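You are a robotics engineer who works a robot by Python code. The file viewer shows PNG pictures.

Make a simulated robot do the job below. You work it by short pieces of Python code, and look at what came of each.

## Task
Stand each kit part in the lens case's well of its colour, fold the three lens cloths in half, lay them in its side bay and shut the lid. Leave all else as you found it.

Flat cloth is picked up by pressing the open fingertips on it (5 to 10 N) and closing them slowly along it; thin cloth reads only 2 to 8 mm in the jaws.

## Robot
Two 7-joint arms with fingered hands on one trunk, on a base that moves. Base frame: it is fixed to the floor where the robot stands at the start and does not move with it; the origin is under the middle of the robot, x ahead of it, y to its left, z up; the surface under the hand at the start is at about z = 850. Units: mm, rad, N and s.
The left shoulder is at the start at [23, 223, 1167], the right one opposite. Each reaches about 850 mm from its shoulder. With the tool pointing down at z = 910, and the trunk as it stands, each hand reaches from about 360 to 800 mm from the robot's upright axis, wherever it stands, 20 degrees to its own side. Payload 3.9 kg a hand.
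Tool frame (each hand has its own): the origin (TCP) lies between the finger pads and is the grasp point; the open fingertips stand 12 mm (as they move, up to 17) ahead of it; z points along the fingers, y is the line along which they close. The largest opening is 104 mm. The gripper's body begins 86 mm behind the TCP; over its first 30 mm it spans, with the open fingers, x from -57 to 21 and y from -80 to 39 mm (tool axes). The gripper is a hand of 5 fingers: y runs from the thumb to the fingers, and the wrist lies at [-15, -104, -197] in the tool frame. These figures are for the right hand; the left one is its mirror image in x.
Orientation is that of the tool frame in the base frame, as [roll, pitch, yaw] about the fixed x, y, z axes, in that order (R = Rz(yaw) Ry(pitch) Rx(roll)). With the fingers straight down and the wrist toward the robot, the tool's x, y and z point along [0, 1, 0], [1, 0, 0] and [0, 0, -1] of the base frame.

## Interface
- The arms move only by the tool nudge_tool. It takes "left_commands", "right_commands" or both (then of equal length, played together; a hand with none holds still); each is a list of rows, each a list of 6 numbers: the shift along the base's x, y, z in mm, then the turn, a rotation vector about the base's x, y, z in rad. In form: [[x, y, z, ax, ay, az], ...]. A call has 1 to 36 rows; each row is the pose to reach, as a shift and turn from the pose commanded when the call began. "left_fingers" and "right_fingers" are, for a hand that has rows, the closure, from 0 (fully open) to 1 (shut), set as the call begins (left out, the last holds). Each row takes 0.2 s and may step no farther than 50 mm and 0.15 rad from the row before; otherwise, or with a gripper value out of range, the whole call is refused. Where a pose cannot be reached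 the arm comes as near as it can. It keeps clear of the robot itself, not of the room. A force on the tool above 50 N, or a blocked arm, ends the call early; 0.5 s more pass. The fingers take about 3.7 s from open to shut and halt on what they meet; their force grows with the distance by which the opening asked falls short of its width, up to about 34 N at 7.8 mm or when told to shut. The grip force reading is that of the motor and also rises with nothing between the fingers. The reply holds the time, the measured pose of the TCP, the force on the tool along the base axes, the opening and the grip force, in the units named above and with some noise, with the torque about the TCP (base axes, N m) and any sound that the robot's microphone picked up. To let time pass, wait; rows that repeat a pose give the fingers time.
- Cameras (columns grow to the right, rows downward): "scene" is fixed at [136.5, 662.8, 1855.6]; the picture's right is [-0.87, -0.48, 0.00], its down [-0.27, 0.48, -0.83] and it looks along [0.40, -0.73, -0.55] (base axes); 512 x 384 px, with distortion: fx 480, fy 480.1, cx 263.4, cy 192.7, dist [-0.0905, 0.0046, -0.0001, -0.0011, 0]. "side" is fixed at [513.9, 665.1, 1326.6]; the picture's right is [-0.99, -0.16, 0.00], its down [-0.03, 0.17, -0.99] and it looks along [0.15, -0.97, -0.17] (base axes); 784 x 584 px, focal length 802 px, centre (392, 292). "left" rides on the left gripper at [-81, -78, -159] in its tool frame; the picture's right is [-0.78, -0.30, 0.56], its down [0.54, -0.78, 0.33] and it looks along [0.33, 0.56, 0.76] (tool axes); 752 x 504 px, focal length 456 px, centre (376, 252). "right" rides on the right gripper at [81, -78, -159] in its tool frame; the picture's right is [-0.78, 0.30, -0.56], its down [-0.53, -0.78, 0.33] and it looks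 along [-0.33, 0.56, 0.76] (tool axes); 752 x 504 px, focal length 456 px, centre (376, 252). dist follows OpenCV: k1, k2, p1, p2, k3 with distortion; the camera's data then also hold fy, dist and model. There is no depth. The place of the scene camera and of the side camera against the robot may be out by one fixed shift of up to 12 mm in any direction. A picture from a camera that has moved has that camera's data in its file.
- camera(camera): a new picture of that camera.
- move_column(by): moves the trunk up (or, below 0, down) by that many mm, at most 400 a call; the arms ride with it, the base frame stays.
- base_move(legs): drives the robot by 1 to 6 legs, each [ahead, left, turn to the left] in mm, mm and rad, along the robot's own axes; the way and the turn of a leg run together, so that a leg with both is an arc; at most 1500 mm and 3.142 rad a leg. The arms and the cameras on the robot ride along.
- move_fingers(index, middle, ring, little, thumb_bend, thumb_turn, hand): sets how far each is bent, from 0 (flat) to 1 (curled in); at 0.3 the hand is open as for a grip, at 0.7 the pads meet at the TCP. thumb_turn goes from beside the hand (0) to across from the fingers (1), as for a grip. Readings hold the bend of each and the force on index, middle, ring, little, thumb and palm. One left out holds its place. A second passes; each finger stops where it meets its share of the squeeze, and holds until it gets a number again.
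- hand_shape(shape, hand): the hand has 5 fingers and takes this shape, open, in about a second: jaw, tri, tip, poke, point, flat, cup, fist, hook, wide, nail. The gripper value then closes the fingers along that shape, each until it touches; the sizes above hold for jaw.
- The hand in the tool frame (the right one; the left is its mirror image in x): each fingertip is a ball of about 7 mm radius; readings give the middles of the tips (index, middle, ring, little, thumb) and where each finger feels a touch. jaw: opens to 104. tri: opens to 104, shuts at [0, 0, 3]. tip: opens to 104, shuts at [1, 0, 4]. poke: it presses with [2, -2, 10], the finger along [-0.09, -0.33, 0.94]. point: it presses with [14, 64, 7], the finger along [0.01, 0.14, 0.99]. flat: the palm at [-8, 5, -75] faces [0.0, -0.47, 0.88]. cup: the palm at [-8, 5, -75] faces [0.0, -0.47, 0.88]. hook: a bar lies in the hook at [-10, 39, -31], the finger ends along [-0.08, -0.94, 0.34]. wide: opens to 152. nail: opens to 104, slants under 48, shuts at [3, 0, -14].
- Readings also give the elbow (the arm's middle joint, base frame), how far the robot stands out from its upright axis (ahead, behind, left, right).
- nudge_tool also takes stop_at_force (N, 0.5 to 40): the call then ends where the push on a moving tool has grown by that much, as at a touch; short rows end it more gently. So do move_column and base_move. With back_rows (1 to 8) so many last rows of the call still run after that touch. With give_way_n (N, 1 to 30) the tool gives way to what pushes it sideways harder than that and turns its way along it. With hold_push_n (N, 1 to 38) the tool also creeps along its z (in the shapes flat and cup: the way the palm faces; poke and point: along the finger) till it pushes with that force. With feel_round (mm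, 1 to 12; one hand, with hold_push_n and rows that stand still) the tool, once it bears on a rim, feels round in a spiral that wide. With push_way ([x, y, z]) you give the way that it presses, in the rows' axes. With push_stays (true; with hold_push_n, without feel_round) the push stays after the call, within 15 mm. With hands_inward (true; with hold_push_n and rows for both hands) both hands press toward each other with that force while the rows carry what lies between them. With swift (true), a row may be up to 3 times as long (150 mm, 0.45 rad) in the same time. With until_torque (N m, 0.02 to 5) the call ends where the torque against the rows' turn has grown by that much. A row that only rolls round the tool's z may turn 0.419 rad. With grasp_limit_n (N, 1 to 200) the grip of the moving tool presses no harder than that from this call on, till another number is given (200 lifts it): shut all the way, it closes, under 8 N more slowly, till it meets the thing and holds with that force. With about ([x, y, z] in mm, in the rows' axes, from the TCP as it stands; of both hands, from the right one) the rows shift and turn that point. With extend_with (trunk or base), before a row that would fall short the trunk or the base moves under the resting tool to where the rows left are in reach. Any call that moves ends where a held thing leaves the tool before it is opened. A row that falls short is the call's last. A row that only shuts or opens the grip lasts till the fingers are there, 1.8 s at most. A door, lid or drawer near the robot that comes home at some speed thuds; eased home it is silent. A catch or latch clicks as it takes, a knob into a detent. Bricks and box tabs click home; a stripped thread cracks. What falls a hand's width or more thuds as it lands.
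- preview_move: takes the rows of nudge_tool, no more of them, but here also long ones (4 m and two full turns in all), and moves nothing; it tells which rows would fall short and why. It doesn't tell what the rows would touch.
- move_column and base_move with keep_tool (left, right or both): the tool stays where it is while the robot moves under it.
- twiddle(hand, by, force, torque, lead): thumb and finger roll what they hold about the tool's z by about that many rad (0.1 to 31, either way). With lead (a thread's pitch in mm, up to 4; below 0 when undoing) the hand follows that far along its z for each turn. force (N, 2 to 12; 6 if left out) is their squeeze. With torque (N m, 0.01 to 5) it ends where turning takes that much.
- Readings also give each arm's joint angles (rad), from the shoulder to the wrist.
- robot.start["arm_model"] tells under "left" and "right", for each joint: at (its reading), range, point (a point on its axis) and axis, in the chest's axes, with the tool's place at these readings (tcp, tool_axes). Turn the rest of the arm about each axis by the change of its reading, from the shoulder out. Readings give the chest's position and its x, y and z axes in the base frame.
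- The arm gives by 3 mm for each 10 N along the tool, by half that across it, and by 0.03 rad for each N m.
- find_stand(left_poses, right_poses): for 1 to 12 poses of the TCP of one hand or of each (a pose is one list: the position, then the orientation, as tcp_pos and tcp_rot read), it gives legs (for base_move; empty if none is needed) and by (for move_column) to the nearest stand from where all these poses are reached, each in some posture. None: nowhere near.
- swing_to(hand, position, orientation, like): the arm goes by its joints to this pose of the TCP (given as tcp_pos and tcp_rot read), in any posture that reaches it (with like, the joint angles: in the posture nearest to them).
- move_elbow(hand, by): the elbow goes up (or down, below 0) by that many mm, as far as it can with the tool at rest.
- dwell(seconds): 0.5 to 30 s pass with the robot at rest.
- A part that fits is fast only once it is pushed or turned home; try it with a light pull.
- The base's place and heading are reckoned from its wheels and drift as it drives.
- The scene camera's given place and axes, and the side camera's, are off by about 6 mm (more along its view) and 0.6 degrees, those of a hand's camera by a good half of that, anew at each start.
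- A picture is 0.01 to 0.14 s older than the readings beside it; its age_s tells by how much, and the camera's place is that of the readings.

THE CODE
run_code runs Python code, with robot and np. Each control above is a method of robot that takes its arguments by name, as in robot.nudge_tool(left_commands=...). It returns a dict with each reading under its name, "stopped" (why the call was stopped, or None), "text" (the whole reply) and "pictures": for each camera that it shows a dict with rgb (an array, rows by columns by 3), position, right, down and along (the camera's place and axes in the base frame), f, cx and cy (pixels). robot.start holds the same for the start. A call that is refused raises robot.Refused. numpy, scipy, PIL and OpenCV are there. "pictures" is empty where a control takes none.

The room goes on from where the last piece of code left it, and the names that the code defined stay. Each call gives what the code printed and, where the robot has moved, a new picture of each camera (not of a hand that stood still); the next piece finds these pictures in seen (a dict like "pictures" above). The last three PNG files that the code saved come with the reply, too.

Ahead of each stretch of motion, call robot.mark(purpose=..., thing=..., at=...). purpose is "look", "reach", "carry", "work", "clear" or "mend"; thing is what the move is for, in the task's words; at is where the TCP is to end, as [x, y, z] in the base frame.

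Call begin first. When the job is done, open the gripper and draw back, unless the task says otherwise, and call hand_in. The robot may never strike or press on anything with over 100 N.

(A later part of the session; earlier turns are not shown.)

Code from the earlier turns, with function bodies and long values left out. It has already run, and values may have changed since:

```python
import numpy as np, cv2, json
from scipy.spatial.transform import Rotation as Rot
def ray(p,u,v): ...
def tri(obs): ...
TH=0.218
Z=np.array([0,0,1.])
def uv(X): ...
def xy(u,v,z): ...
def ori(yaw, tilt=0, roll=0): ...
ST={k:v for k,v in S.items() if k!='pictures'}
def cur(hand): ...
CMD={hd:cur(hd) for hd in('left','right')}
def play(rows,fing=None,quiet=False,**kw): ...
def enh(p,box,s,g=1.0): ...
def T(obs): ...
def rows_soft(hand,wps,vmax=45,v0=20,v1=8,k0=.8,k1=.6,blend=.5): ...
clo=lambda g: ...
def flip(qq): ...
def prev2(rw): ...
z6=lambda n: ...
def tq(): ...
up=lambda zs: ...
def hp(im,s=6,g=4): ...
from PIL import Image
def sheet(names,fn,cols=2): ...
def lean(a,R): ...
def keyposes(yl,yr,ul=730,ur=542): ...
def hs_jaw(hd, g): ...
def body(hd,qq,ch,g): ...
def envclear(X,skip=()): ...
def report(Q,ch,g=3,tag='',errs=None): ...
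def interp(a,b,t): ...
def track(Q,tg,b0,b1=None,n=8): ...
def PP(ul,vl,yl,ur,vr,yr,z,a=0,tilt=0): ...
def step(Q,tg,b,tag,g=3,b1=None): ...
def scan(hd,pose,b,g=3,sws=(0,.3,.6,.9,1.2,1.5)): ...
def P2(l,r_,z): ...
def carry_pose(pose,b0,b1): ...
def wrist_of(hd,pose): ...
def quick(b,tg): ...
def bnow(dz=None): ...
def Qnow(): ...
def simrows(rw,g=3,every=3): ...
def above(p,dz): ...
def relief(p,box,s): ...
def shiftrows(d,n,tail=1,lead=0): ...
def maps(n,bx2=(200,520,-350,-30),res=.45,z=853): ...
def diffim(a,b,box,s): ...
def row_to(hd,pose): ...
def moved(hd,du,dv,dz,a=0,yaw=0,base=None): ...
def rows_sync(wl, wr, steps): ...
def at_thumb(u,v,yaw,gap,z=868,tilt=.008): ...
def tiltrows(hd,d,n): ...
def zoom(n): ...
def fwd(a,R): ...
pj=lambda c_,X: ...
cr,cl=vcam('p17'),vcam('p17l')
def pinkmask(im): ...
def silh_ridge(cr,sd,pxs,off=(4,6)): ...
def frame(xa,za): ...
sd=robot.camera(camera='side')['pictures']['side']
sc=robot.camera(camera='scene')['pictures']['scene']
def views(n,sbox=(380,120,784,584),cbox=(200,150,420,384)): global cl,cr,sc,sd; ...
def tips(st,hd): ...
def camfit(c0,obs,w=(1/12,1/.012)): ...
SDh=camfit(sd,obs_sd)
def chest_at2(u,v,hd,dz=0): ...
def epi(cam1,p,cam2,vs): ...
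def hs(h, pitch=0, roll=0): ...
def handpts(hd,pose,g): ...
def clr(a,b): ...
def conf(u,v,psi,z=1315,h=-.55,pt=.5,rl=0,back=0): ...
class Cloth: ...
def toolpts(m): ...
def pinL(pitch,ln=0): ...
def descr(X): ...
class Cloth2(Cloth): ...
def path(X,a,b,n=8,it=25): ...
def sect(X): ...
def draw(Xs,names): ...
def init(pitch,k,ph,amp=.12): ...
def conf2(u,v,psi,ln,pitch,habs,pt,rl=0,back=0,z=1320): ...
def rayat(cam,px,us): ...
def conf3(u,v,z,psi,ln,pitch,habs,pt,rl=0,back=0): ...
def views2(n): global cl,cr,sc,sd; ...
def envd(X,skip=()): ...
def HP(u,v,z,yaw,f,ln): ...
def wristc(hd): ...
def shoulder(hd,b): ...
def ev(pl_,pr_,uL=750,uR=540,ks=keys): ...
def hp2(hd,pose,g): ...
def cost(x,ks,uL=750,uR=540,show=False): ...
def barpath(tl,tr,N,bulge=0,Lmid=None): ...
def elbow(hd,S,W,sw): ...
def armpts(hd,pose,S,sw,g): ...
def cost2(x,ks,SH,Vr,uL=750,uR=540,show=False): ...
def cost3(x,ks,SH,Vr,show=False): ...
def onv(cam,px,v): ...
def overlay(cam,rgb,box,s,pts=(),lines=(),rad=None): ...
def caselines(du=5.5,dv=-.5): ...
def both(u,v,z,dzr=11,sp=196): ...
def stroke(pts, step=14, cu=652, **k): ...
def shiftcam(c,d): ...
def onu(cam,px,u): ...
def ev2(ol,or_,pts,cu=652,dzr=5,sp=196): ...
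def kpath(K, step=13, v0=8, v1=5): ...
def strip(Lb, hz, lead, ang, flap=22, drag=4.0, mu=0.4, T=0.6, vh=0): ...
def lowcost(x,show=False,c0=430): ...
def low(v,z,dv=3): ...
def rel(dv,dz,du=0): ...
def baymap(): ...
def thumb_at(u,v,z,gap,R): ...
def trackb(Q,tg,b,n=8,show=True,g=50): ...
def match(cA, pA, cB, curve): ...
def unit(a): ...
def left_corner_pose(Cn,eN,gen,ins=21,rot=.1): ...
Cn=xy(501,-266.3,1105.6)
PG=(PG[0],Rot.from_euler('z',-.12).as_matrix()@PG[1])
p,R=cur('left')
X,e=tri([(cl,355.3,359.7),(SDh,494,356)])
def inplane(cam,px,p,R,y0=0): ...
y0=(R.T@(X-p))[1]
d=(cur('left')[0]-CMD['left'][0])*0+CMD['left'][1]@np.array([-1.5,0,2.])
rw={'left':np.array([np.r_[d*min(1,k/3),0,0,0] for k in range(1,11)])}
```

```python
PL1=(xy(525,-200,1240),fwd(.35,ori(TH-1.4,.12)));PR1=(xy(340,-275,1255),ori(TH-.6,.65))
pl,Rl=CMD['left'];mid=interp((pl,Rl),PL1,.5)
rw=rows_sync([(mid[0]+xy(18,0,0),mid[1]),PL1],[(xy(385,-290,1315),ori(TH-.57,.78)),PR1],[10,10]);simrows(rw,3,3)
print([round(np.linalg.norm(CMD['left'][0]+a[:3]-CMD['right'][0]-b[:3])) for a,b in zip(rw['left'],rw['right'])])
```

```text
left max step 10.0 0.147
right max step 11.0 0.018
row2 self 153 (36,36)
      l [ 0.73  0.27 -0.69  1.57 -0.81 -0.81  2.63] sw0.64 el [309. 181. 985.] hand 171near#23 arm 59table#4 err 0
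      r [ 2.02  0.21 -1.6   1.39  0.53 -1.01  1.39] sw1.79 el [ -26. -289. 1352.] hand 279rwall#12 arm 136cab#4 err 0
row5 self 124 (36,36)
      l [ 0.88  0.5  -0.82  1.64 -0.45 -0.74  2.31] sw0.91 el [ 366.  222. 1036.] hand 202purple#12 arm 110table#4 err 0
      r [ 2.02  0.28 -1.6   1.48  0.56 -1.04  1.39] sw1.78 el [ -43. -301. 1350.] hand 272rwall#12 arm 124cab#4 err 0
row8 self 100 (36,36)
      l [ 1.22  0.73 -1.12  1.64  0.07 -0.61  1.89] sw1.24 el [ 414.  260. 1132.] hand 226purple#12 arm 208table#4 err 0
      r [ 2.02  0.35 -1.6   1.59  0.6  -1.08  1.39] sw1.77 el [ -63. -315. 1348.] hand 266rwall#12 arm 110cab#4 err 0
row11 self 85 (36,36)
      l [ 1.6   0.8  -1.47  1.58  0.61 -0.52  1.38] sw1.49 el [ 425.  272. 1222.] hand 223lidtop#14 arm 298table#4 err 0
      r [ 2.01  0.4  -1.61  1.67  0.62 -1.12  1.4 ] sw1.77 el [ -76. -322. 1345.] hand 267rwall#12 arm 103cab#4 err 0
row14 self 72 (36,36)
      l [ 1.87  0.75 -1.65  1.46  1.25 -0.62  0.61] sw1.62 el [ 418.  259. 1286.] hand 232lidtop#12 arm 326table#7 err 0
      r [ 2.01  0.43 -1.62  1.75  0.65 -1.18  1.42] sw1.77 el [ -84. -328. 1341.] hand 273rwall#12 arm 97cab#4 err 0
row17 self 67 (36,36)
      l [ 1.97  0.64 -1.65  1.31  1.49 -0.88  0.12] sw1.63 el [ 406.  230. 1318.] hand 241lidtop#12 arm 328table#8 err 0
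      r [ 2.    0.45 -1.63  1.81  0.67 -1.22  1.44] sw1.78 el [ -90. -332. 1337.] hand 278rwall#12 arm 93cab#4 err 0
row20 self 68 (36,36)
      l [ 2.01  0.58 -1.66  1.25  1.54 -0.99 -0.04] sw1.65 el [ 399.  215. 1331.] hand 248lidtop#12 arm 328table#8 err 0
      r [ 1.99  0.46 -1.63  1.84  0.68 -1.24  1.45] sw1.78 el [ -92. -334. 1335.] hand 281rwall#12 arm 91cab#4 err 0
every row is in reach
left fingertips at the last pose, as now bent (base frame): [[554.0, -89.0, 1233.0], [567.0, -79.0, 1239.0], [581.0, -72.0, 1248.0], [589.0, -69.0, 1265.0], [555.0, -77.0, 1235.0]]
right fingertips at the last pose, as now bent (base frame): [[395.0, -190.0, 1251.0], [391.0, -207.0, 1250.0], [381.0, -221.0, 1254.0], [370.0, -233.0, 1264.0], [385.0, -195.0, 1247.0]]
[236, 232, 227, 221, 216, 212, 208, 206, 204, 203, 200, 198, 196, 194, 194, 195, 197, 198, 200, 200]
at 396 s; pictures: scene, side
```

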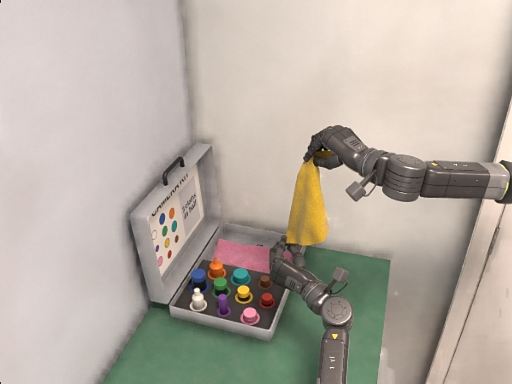

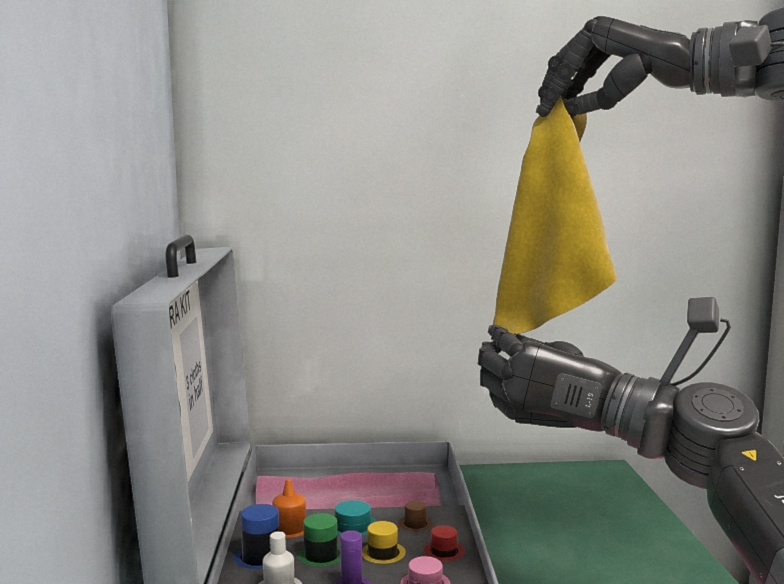

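```python
robot.mark(purpose='work',thing='yellow lens cloth: raise the held corner',at=PL1[0].tolist())
r=play(rw);views('y9',sbox=(380,120,784,500),cbox=(200,100,420,344))
```

```text
[400.1] left uv[ 525.8 -201.4 1239.5] err[ 1.1 -1.2 -0.5] 0.006 F[-1.0, 0.1, -0.7] gap 0.0 gf 33.8 ff[0.0, 0.1, 0.0, 0.0, 0.1, 0.1] elbow[ 392.  217. 1344.] q[2.058, 0.574, -1.754, 1.246, 1.6, -0.939, -0.04]
[400.1] right uv[ 339.9 -275.6 1253.8] err[ 0.1 -0.6 -1.2] 0.008 F[0.1, -1.0, 0.3] gap 0.0 gf 34.1 ff[0.0, 0.0, 0.0, 0.0, 0.0, 0.0] elbow[ -94. -333. 1335.] q[1.988, 0.461, -1.625, 1.84, 0.686, -1.243, 1.447]
    left joints allow a turn about the tool's z of: [0.873, -2.269] | right joints allow a turn about the tool's z of: [2.094, -0.873] | stops so far: 4
at 401 s; pictures: scene, right, left, side, h.png, c.png, d.png
```

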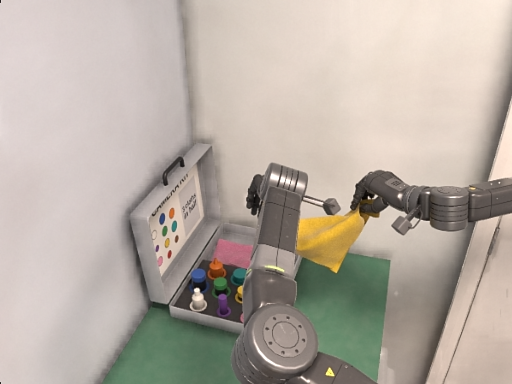

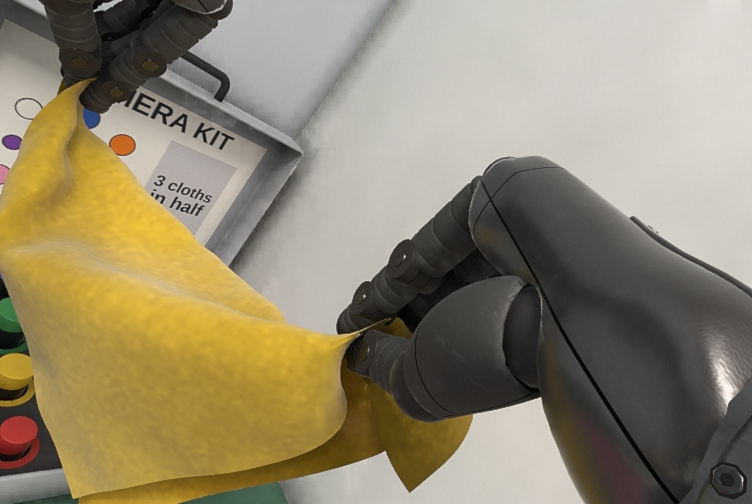

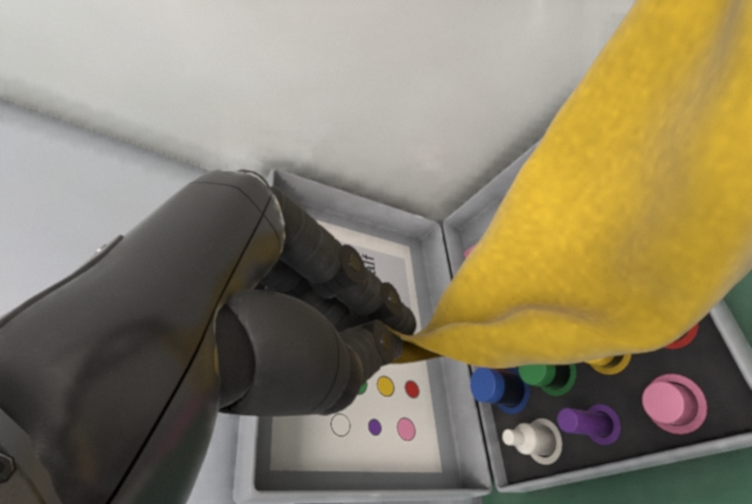

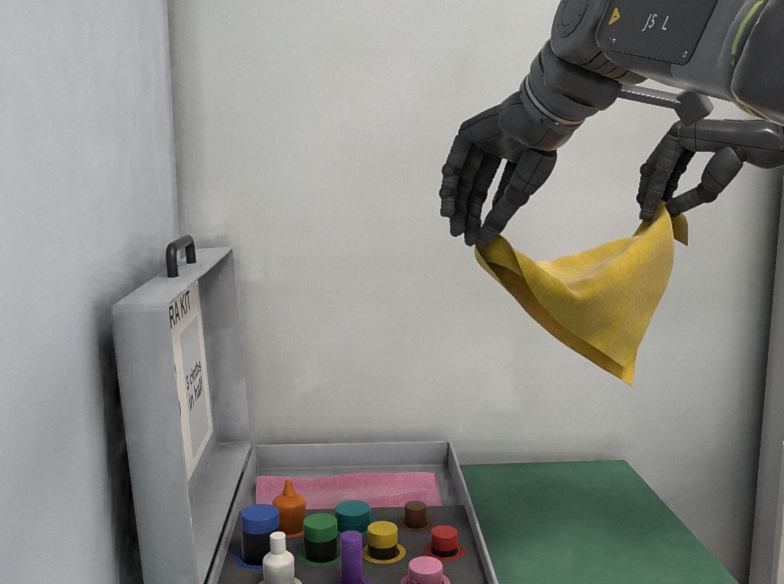

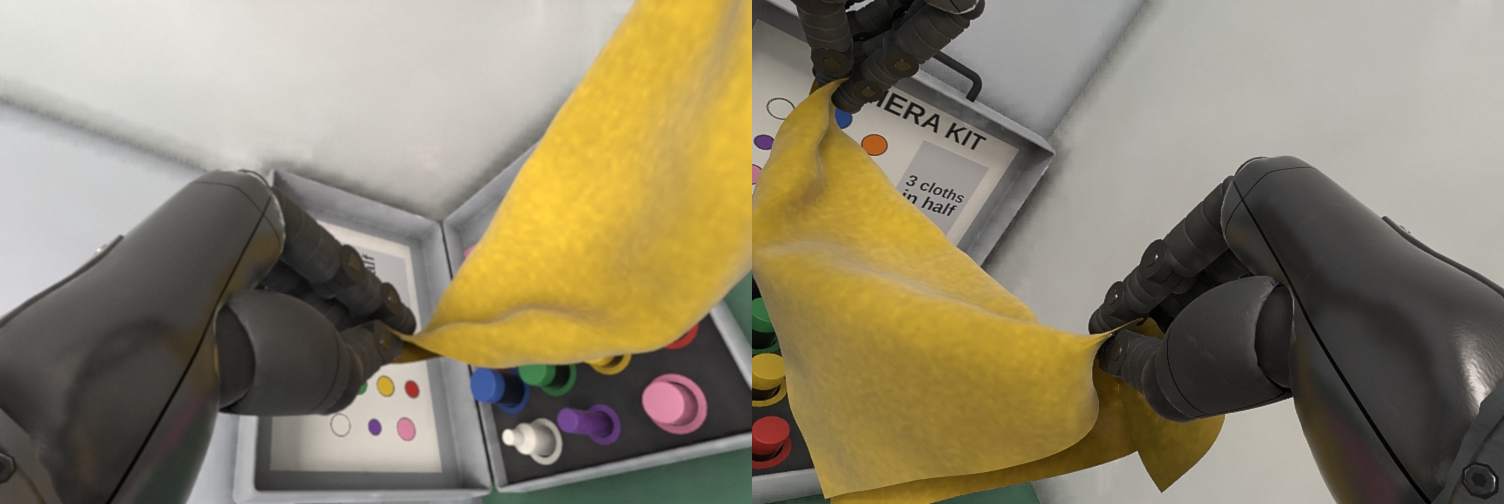

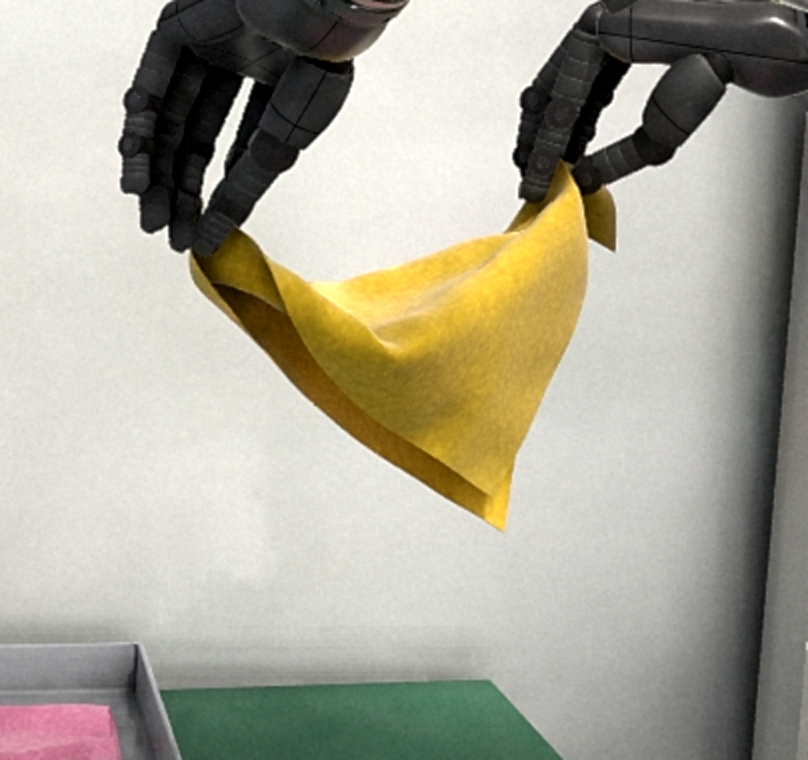

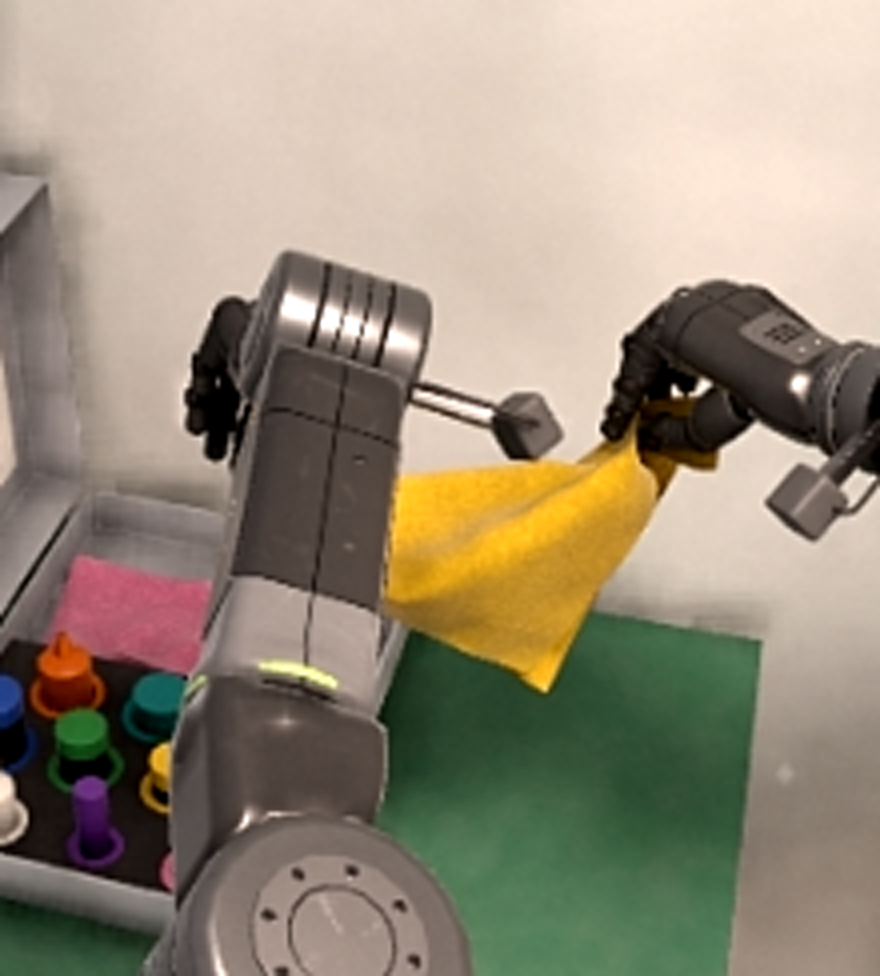

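```python
tb=conf3(445,-205,1350,.45,-.15,2.15,-.05,.3,-.1,back=85)
pr,Rr=CMD['right']
wl=[(xy(500,-200,1300),fwd(.75,ori(TH-1.4,.05))),(xy(470,-202,1340),Rot.from_euler('z',.3).as_matrix()@fwd(1.45,ori(TH-1.57))),tb['left']]
wr=[(pr+xy(-8,0,10),Rr),(xy(300,-235,1140),fwd(1.15,ori(TH-1.3))),tb['right']]
rw=rows_sync(wl,wr,[7,10,9]);simrows(rw,50,3)
print([round(np.linalg.norm(CMD['left'][0]+a[:3]-CMD['right'][0]-b[:3])) for a,b in zip(rw['left'],rw['right'])])
```

```text
left max step 12.0 0.106
right max step 19.0 0.151
row2 self 59 (36,36)
      l [ 2.09  0.57 -1.77  1.28  1.55 -0.95 -0.01] sw1.75 el [ 392.  218. 1351.] hand 257lidtop#12 arm 328table#8 err 0
      r [ 1.99  0.46 -1.62  1.84  0.68 -1.24  1.45] sw1.77 el [ -93. -334. 1336.] hand 271rwall#12 arm 91cab#4 err 0
row5 self 30 (36,36)
      l [ 2.18  0.54 -1.83  1.38  1.38 -0.98  0.1 ] sw1.84 el [ 379.  218. 1376.] hand 286lidtop#8 arm 328table#8 err 0
      r [ 2.    0.47 -1.62  1.85  0.7  -1.25  1.44] sw1.77 el [ -97. -334. 1338.] hand 271rwall#12 arm 91cab#4 err 0
row8 self 11 (36,36)
      l [ 2.25  0.48 -1.88  1.46  1.21 -1.04  0.19] sw1.94 el [ 364.  211. 1397.] hand 310lidtop#8 arm 328table#8 err 0
      r [ 2.    0.49 -1.61  1.88  0.69 -1.26  1.46] sw1.76 el [-100. -337. 1337.] hand 272rwall#12 arm 88cab#4 err 0
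row11 self 10 (36,36)
      l [ 2.3   0.39 -1.95  1.49  1.06 -1.16  0.27] sw2.07 el [ 344.  190. 1415.] hand 326lidtop#4 arm 328table#8 err 0
      r [ 1.86  0.53 -1.58  2.    0.56 -1.34  1.8 ] sw1.69 el [-105. -351. 1298.] hand 273rwall#13 arm 74cab#4 err 0
row14 self 28 (36,36)
      l [ 2.34  0.26 -2.03  1.49  0.95 -1.3   0.31] sw2.22 el [ 320.  160. 1429.] hand 332rwall#2 arm 328table#8 err 0
      r [ 1.63  0.57 -1.54  2.14  0.31 -1.45  2.27] sw1.57 el [-108. -363. 1230.] hand 278cab#22 arm 62cab#4 err 0
row17 self 53 (36,36)
      l [ 2.35  0.16 -2.12  1.5   0.86 -1.4   0.3 ] sw2.35 el [ 299.  135. 1435.] hand 326rwall#14 arm 328table#8 err 0
      r [ 1.42  0.55 -1.53  2.19  0.04 -1.52  2.62] sw1.47 el [-105. -359. 1171.] hand 283cab#15 arm 66cab#4 err 0
row20 self 63 (35,36)
      l [ 2.36  0.06 -2.24  1.53  0.76 -1.48  0.25] sw2.49 el [ 279.  113. 1437.] hand 317rwall#14 arm 328table#8 err 0
      r [ 1.27  0.48 -1.57  2.15 -0.3  -1.55  2.88] sw1.41 el [ -92. -343. 1126.] hand 285near#8 arm 82cab#4 err 0
row23 self 47 (36,17)
      l [ 2.36 -0.03 -2.37  1.56  0.65 -1.56  0.19] sw2.63 el [ 260.   91. 1435.] hand 311rwall#14 arm 328table#8 err 0
      r [ 0.95  0.36 -1.41  1.99 -0.76 -1.45  3.  ] sw1.12 el [ -87. -295. 1035.] hand 264near#12 arm 130cab#4 err 0
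row26 self 40 (36,16)
      l [ 2.35 -0.07 -2.44  1.57  0.6  -1.59  0.16] sw2.69 el [ 252.   82. 1432.] hand 309rwall#14 arm 328table#8 err 0
      r [ 0.67  0.22 -1.16  1.89 -1.06 -1.22  3.  ] sw0.76 el [ -98. -229.  965.] hand 253near#12 arm 165table#0 err 0
every row is in reach
left fingertips at the last pose, as now bent (base frame): [[488.0, -103.0, 1344.0], [478.0, -108.0, 1360.0], [470.0, -117.0, 1373.0], [457.0, -130.0, 1377.0], [479.0, -105.0, 1350.0]]
right fingertips at the last pose, as now bent (base frame): [[366.0, -118.0, 1137.0], [374.0, -119.0, 1119.0], [374.0, -120.0, 1102.0], [368.0, -124.0, 1085.0], [367.0, -110.0, 1127.0]]
[199, 197, 195, 192, 190, 188, 187, 188, 191, 197, 206, 217, 230, 243, 254, 262, 265, 264, 262, 259, 256, 253, 251, 249, 248, 248]
at 401 s; pictures: scene, side
```

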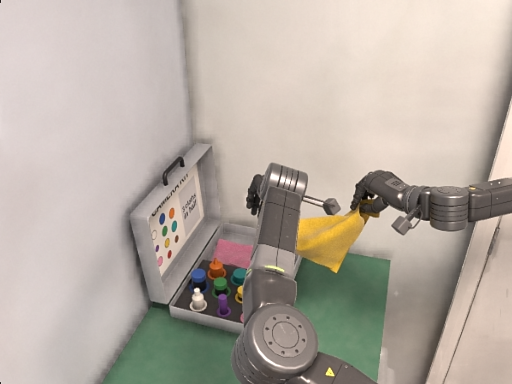

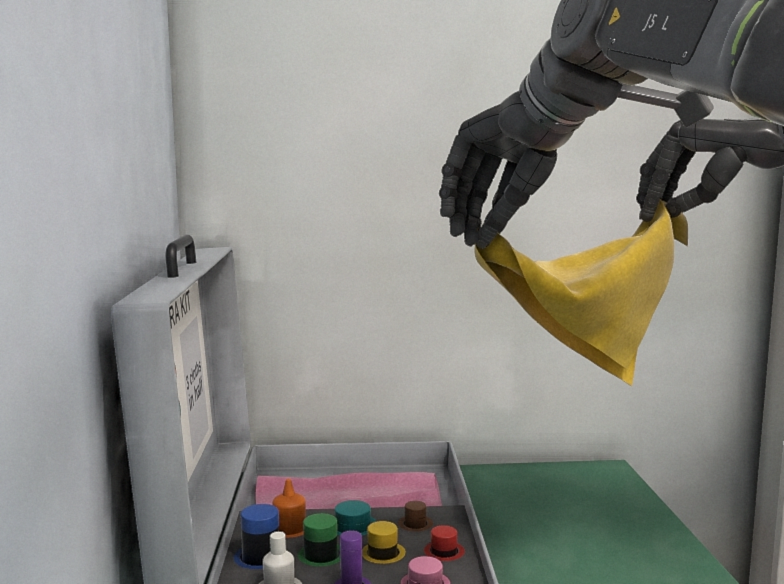

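```python
wl=[(xy(520,-195,1300),fwd(.7,ori(TH-1.45,.05))),(xy(490,-198,1340),Rot.from_euler('z',.2).as_matrix()@fwd(1.4,ori(TH-1.57))),tb['left']]
wr=[(pr+xy(-12,-3,8),Rr),(xy(300,-238,1140),fwd(1.15,ori(TH-1.3))),tb['right']]
rw=rows_sync(wl,wr,[7,11,9]);simrows(rw,50,4)
print([round(np.linalg.norm(CMD['left'][0]+a[:3]-CMD['right'][0]-b[:3])) for a,b in zip(rw['left'],rw['right'])])
a=robot.preview_move(left_commands=rw['left'].tolist(),right_commands=rw['right'].tolist())
if 'every row' in a['text']:
    robot.mark(purpose='reach',thing='second corner of the yellow lens cloth',at=tb['right'][0].tolist())
    r=play(rw,{'right':clo(46)});views2('y10')
    Image.fromarray(enh(cr,(150,220,450,470),4)).save('a.png');Image.fromarray(enh(sd,(480,180,720,470),4)).save('b.png')
```

```text
left max step 12.0 0.117
right max step 17.0 0.137
row3 self 61 (36,36)
      l [ 2.11  0.56 -1.78  1.27  1.54 -0.96 -0.03] sw1.76 el [ 389.  217. 1357.] hand 260lidtop#8 arm 328table#8 err 0
      r [ 1.99  0.47 -1.62  1.85  0.69 -1.24  1.44] sw1.77 el [ -96. -335. 1336.] hand 269rwall#12 arm 90cab#4 err 0
row7 self 46 (36,36)
      l [ 2.21  0.52 -1.83  1.34  1.38 -1.   -0.01] sw1.85 el [ 374.  215. 1384.] hand 285lidtop#8 arm 328table#8 err 0
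      r [ 2.01  0.5  -1.62  1.87  0.7  -1.25  1.44] sw1.77 el [-104. -337. 1338.] hand 268rwall#12 arm 88cab#4 err 0
row11 self 37 (36,36)
      l [ 2.27  0.46 -1.91  1.43  1.17 -1.06  0.09] sw1.97 el [ 359.  207. 1403.] hand 304lidtop#4 arm 328table#8 err 0
      r [ 1.89  0.54 -1.58  1.99  0.58 -1.33  1.74] sw1.70 el [-109. -351. 1304.] hand 270rwall#13 arm 74cab#4 err 0
row15 self 50 (36,36)
      l [ 2.32  0.36 -2.    1.51  0.96 -1.18  0.21] sw2.13 el [ 340.  185. 1419.] hand 320lidtop#0 arm 328table#8 err 0
      r [ 1.61  0.58 -1.54  2.15  0.29 -1.45  2.3 ] sw1.56 el [-111. -364. 1224.] hand 274cab#22 arm 61cab#4 err 0
row19 self 73 (36,36)
      l [ 2.34  0.24 -2.11  1.55  0.79 -1.33  0.25] sw2.29 el [ 317.  155. 1430.] hand 331rwall#14 arm 328table#8 err 0
      r [ 1.38  0.54 -1.53  2.19 -0.05 -1.52  2.7 ] sw1.45 el [-105. -356. 1158.] hand 285cab#15 arm 69cab#4 err 0
row23 self 57 (36,17)
      l [ 2.34  0.06 -2.29  1.57  0.63 -1.52  0.19] sw2.51 el [ 281.  108. 1432.] hand 316rwall#14 arm 328table#8 err 0
      r [ 1.11  0.41 -1.52  2.05 -0.59 -1.52  3.  ] sw1.28 el [ -85. -320. 1076.] hand 272near#12 arm 105cab#4 err 0
row27 self 40 (36,16)
      l [ 2.33 -0.04 -2.4   1.57  0.56 -1.61  0.13] sw2.64 el [ 262.   84. 1427.] hand 309rwall#14 arm 328table#8 err 0
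      r [ 0.67  0.22 -1.16  1.89 -1.06 -1.22  3.  ] sw0.76 el [ -98. -229.  965.] hand 253near#12 arm 165table#0 err 0
every row is in reach
left fingertips at the last pose, as now bent (base frame): [[488.0, -103.0, 1344.0], [478.0, -108.0, 1360.0], [470.0, -117.0, 1373.0], [457.0, -130.0, 1377.0], [479.0, -105.0, 1350.0]]
right fingertips at the last pose, as now bent (base frame): [[366.0, -118.0, 1137.0], [374.0, -119.0, 1119.0], [374.0, -120.0, 1102.0], [368.0, -124.0, 1085.0], [367.0, -110.0, 1127.0]]
[200, 201, 203, 205, 208, 210, 212, 215, 218, 223, 229, 237, 246, 256, 265, 273, 278, 279, 277, 273, 268, 262, 258, 254, 251, 249, 248]
[407.0] left uv[ 445.2 -206.3 1349.3] err[ 0.5 -1.2 -0.7] 0.006 F[-0.6, 0.7, -1.1] gap 0.0 gf 34.3 ff[0.1, 0.1, 0.1, 0.1, 0.0, 0.1] elbow[ 322.   98. 1375.] q[2.121, 0.131, -2.101, 1.571, 0.257, -1.728, -0.131]
[407.0] right uv[ 331.3 -194.9 1129. ] err[ 0.7 -0.1 -1.2] 0.008 F[-3.1, -2.0, -0.1] gap 46.8 gf 0.1 ff[0.1, 0.0, 0.0, 0.0, 0.0, 0.1] elbow[ -98. -228.  965.] q[0.668, 0.218, -1.161, 1.883, -1.058, -1.223, 3.011]
    left joints allow a turn about the tool's z of: [1.571, -1.222] | right joints allow a turn about the tool's z of: [1.745, -4.712] | stops so far: 4
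at 408 s; pictures: scene, right, left, side, a.png, b.png
```

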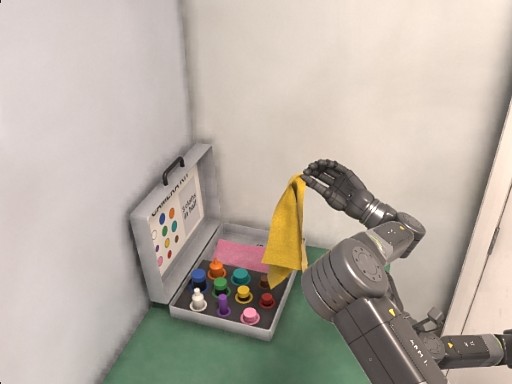

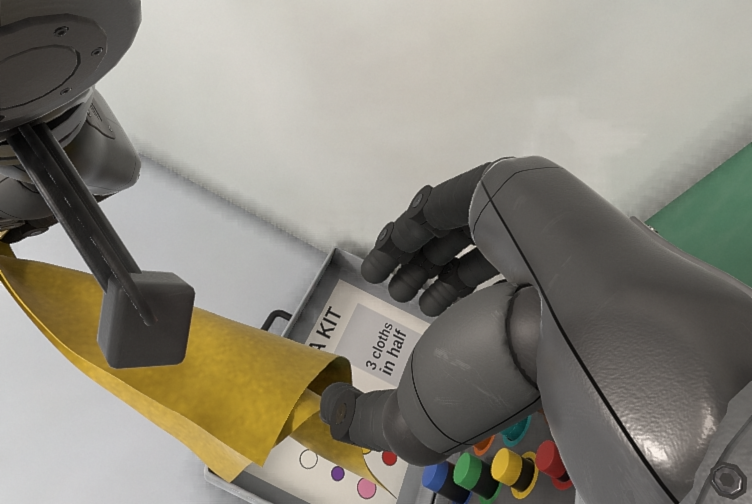

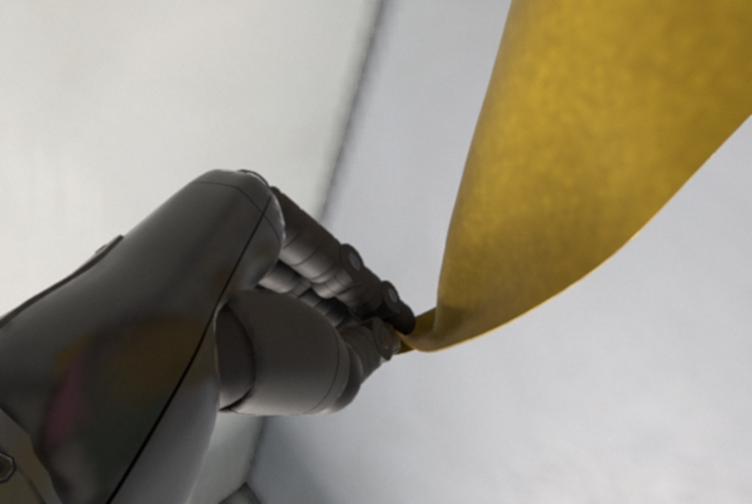

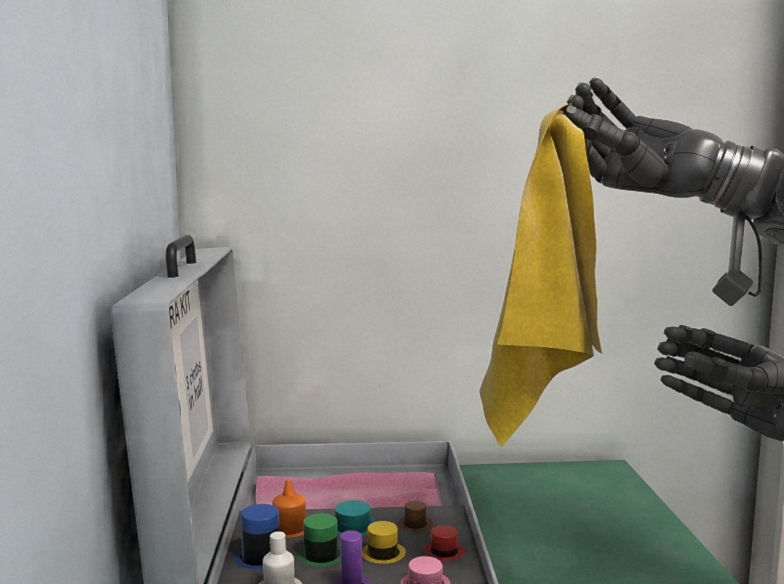

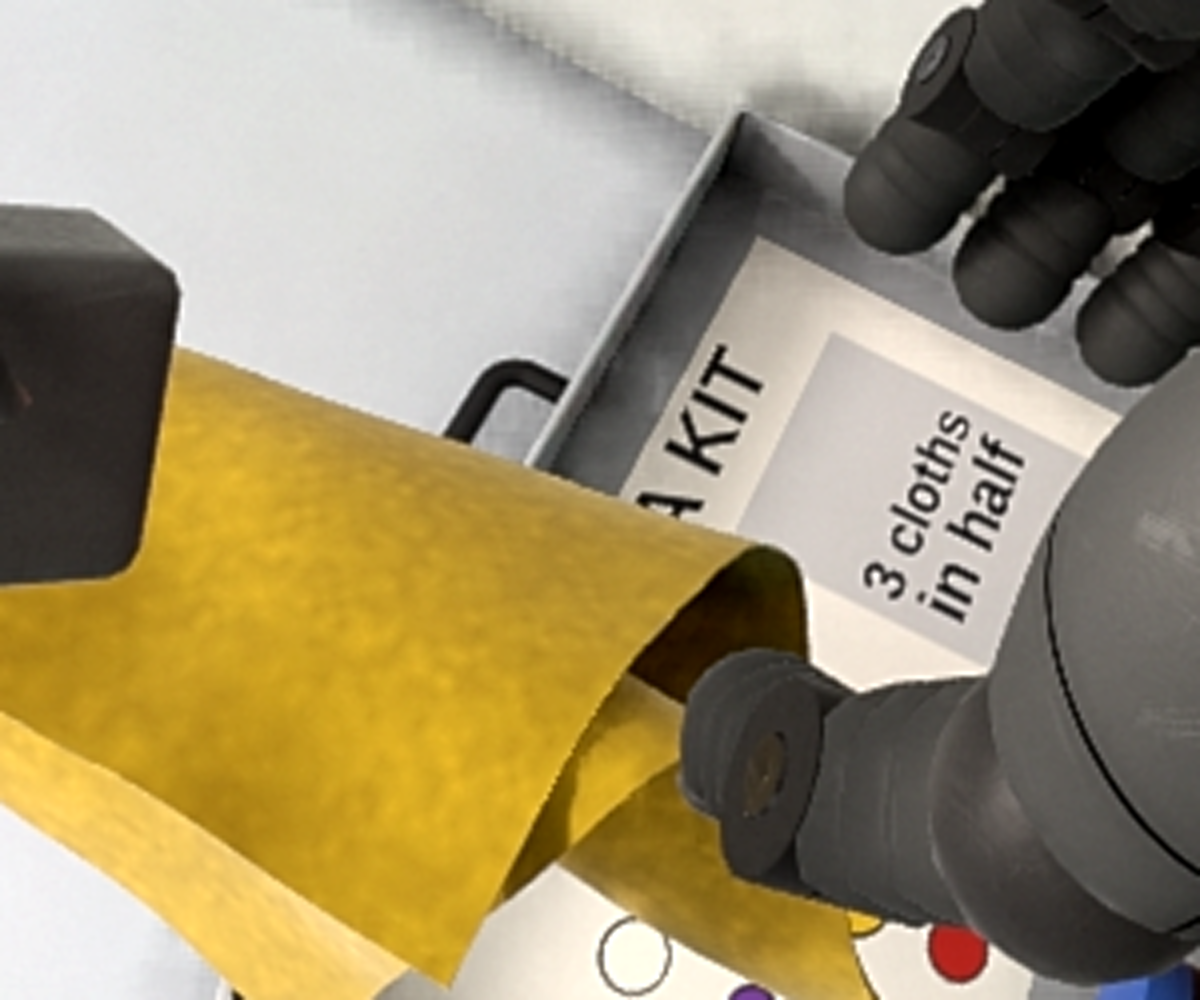

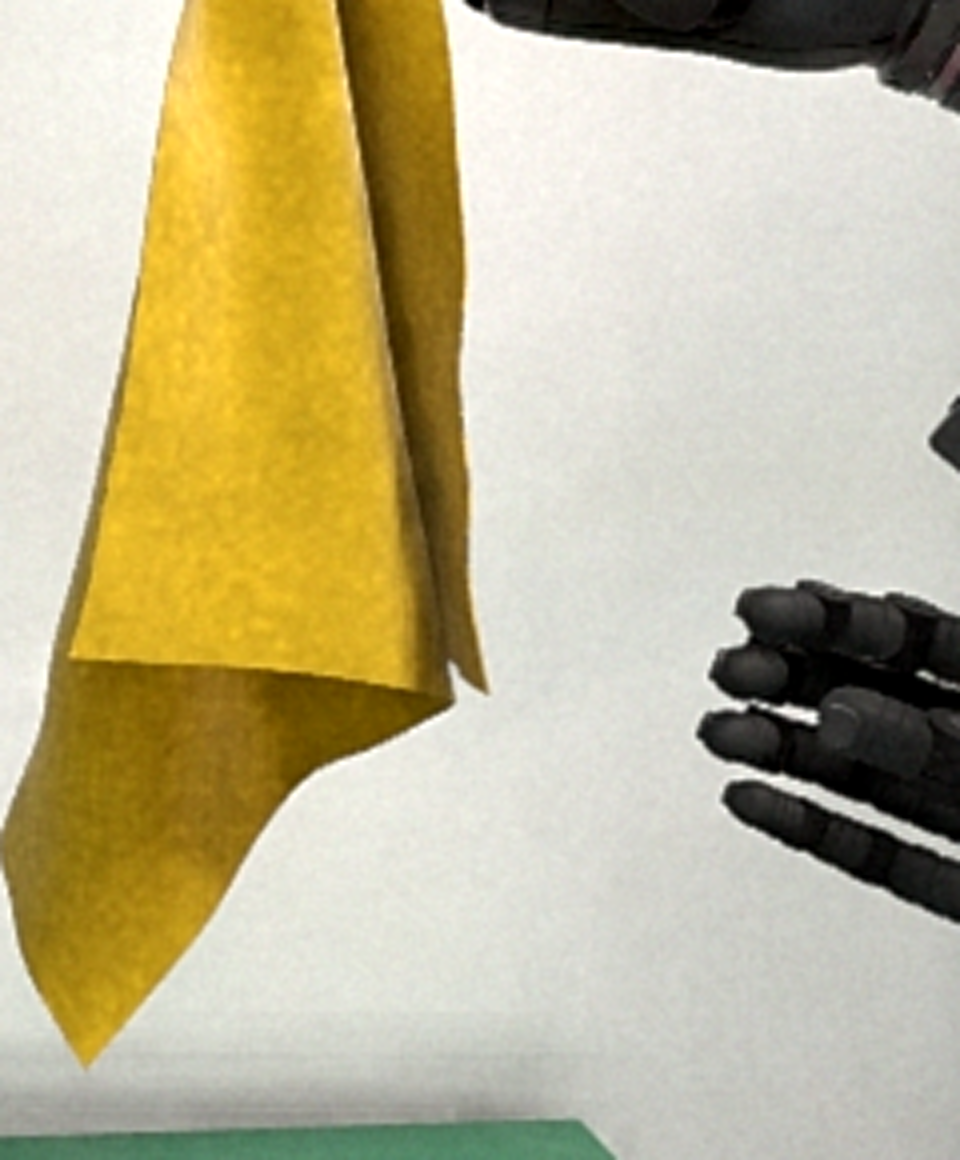

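```python
import inspect
views2('y11')
Image.fromarray(enh(sd,np.array([400,150,720,500]),3)).save('a.png')
Image.fromarray(enh(cr,np.array([0,0,752,504]),1.5)).save('b.png')
Image.fromarray(enh(cl,np.array([0,0,752,504]),1.5)).save('c.png')
```

```text
at 408 s; pictures: a.png, b.png, c.png
```

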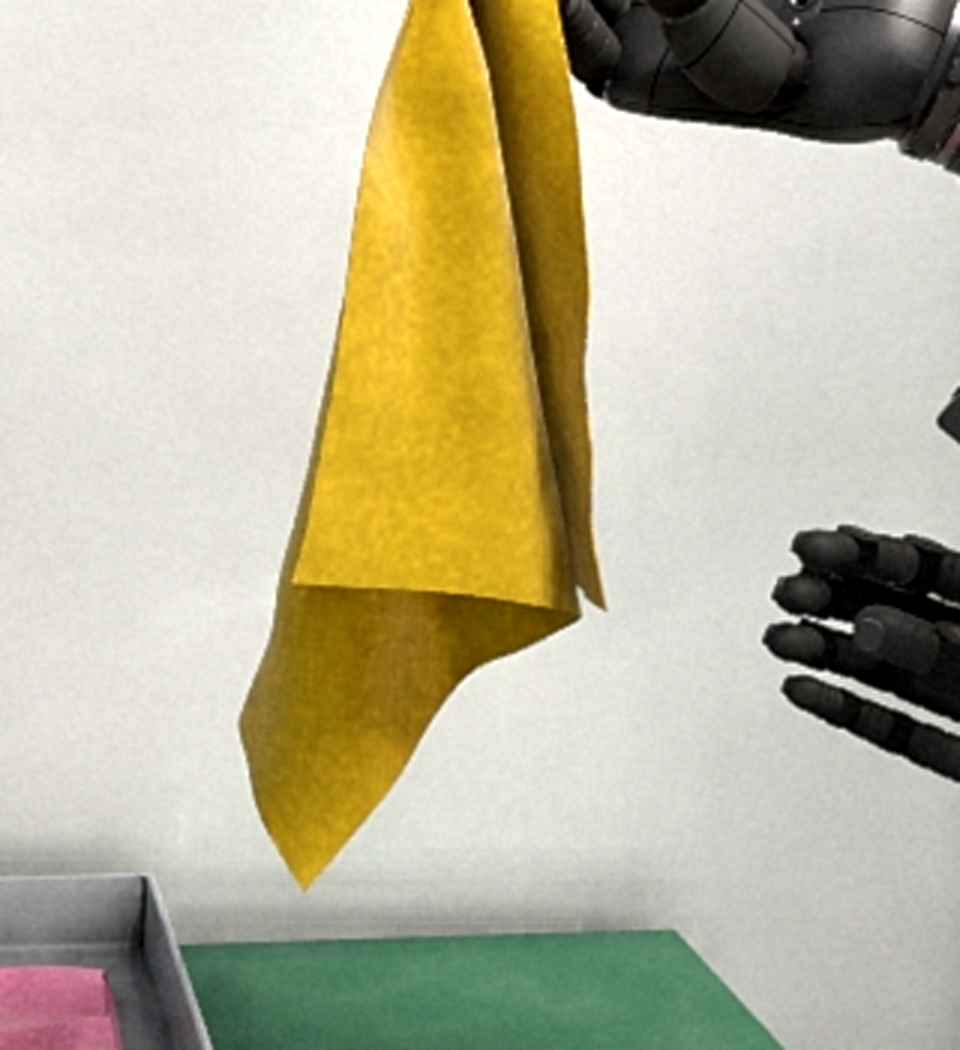

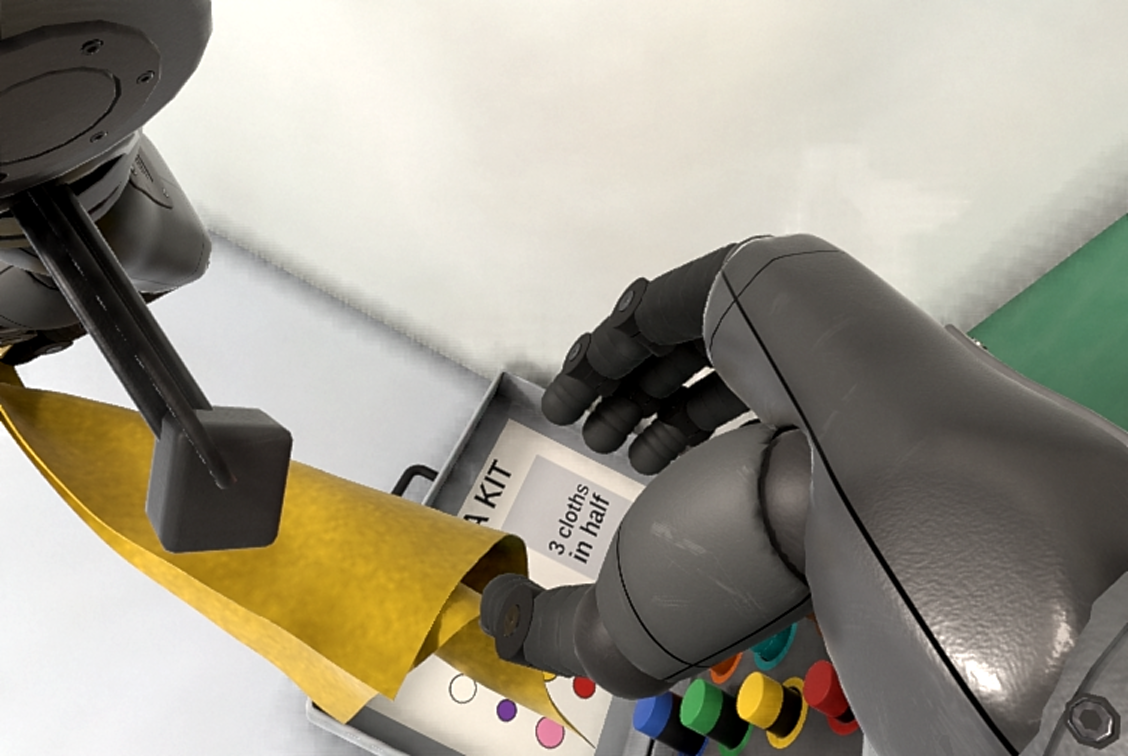

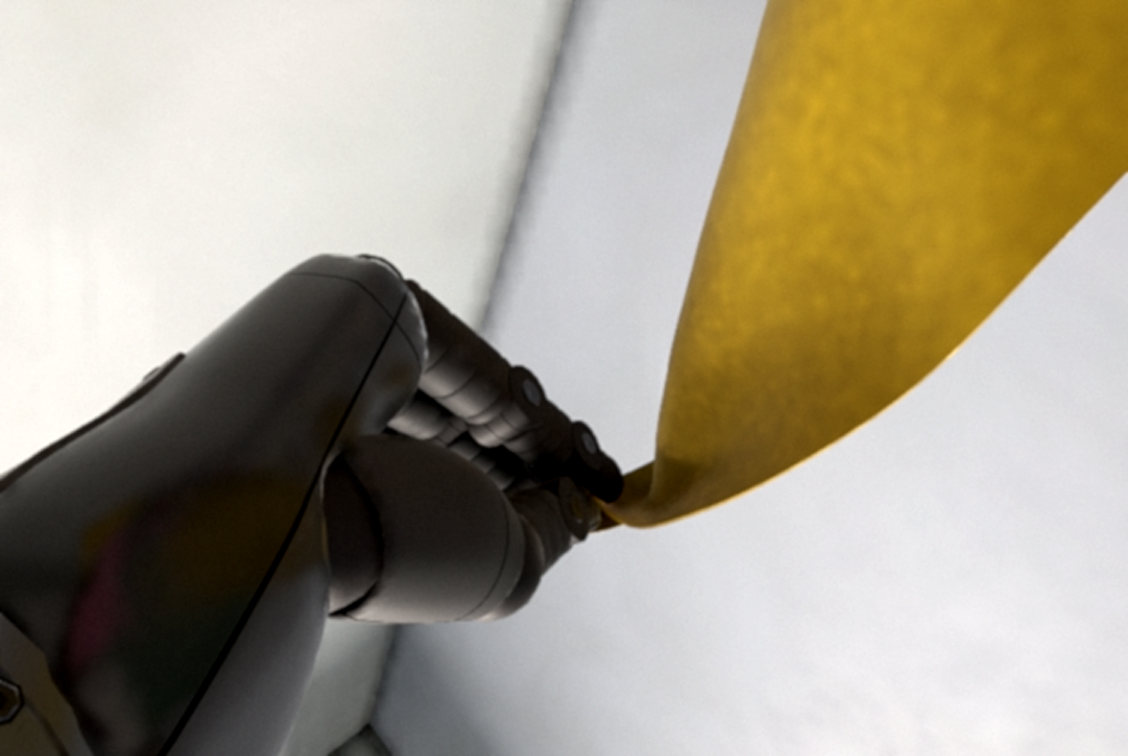

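```python
print('B',T([(SDh,602,353.5),(cr,262,466)]))
print('tube',T([(SDh,593,355.5),(cr,231,481)]))
print('C',T([(SDh,501.5,446.5),(cr,398,500)]))
print('left',uv(cur('left')[0]),'right',uv(cur('right')[0]))
print(uv(tips(ST,'right')).round())
print('cam r',uv(cr['position']),'cam l',uv(cl['position']))
Image.fromarray(enh(cr,np.array([150,300,430,504]),4)).save('a.png')
Image.fromarray(enh(sc,np.array([220,120,400,300]),6)).save('b.png')
Image.fromarray(enh(sd,np.array([420,60,784,480]),2.5)).save('c.png')
```

```text
B (array([ 425.2, -150.6, 1139.7]), [2.1, 2.1])
tube (array([ 437.3, -138.9, 1145.8]), [6.5, 6.5])
C (array([ 507.5, -186.9, 1039. ]), [1.4, 1.4])
left [ 445.225 -206.274 1349.3  ] right [ 331.296 -194.864 1129.   ]
[[ 332. -224. 1139.]
 [ 336. -227. 1123.]
 [ 338. -229. 1105.]
 [ 330. -231. 1087.]
 [ 337. -164. 1128.]]
cam r [ 164.084 -101.422 1153.511] cam l [ 323.15  -156.401 1207.512]
at 408 s; pictures: a.png, b.png, c.png
```

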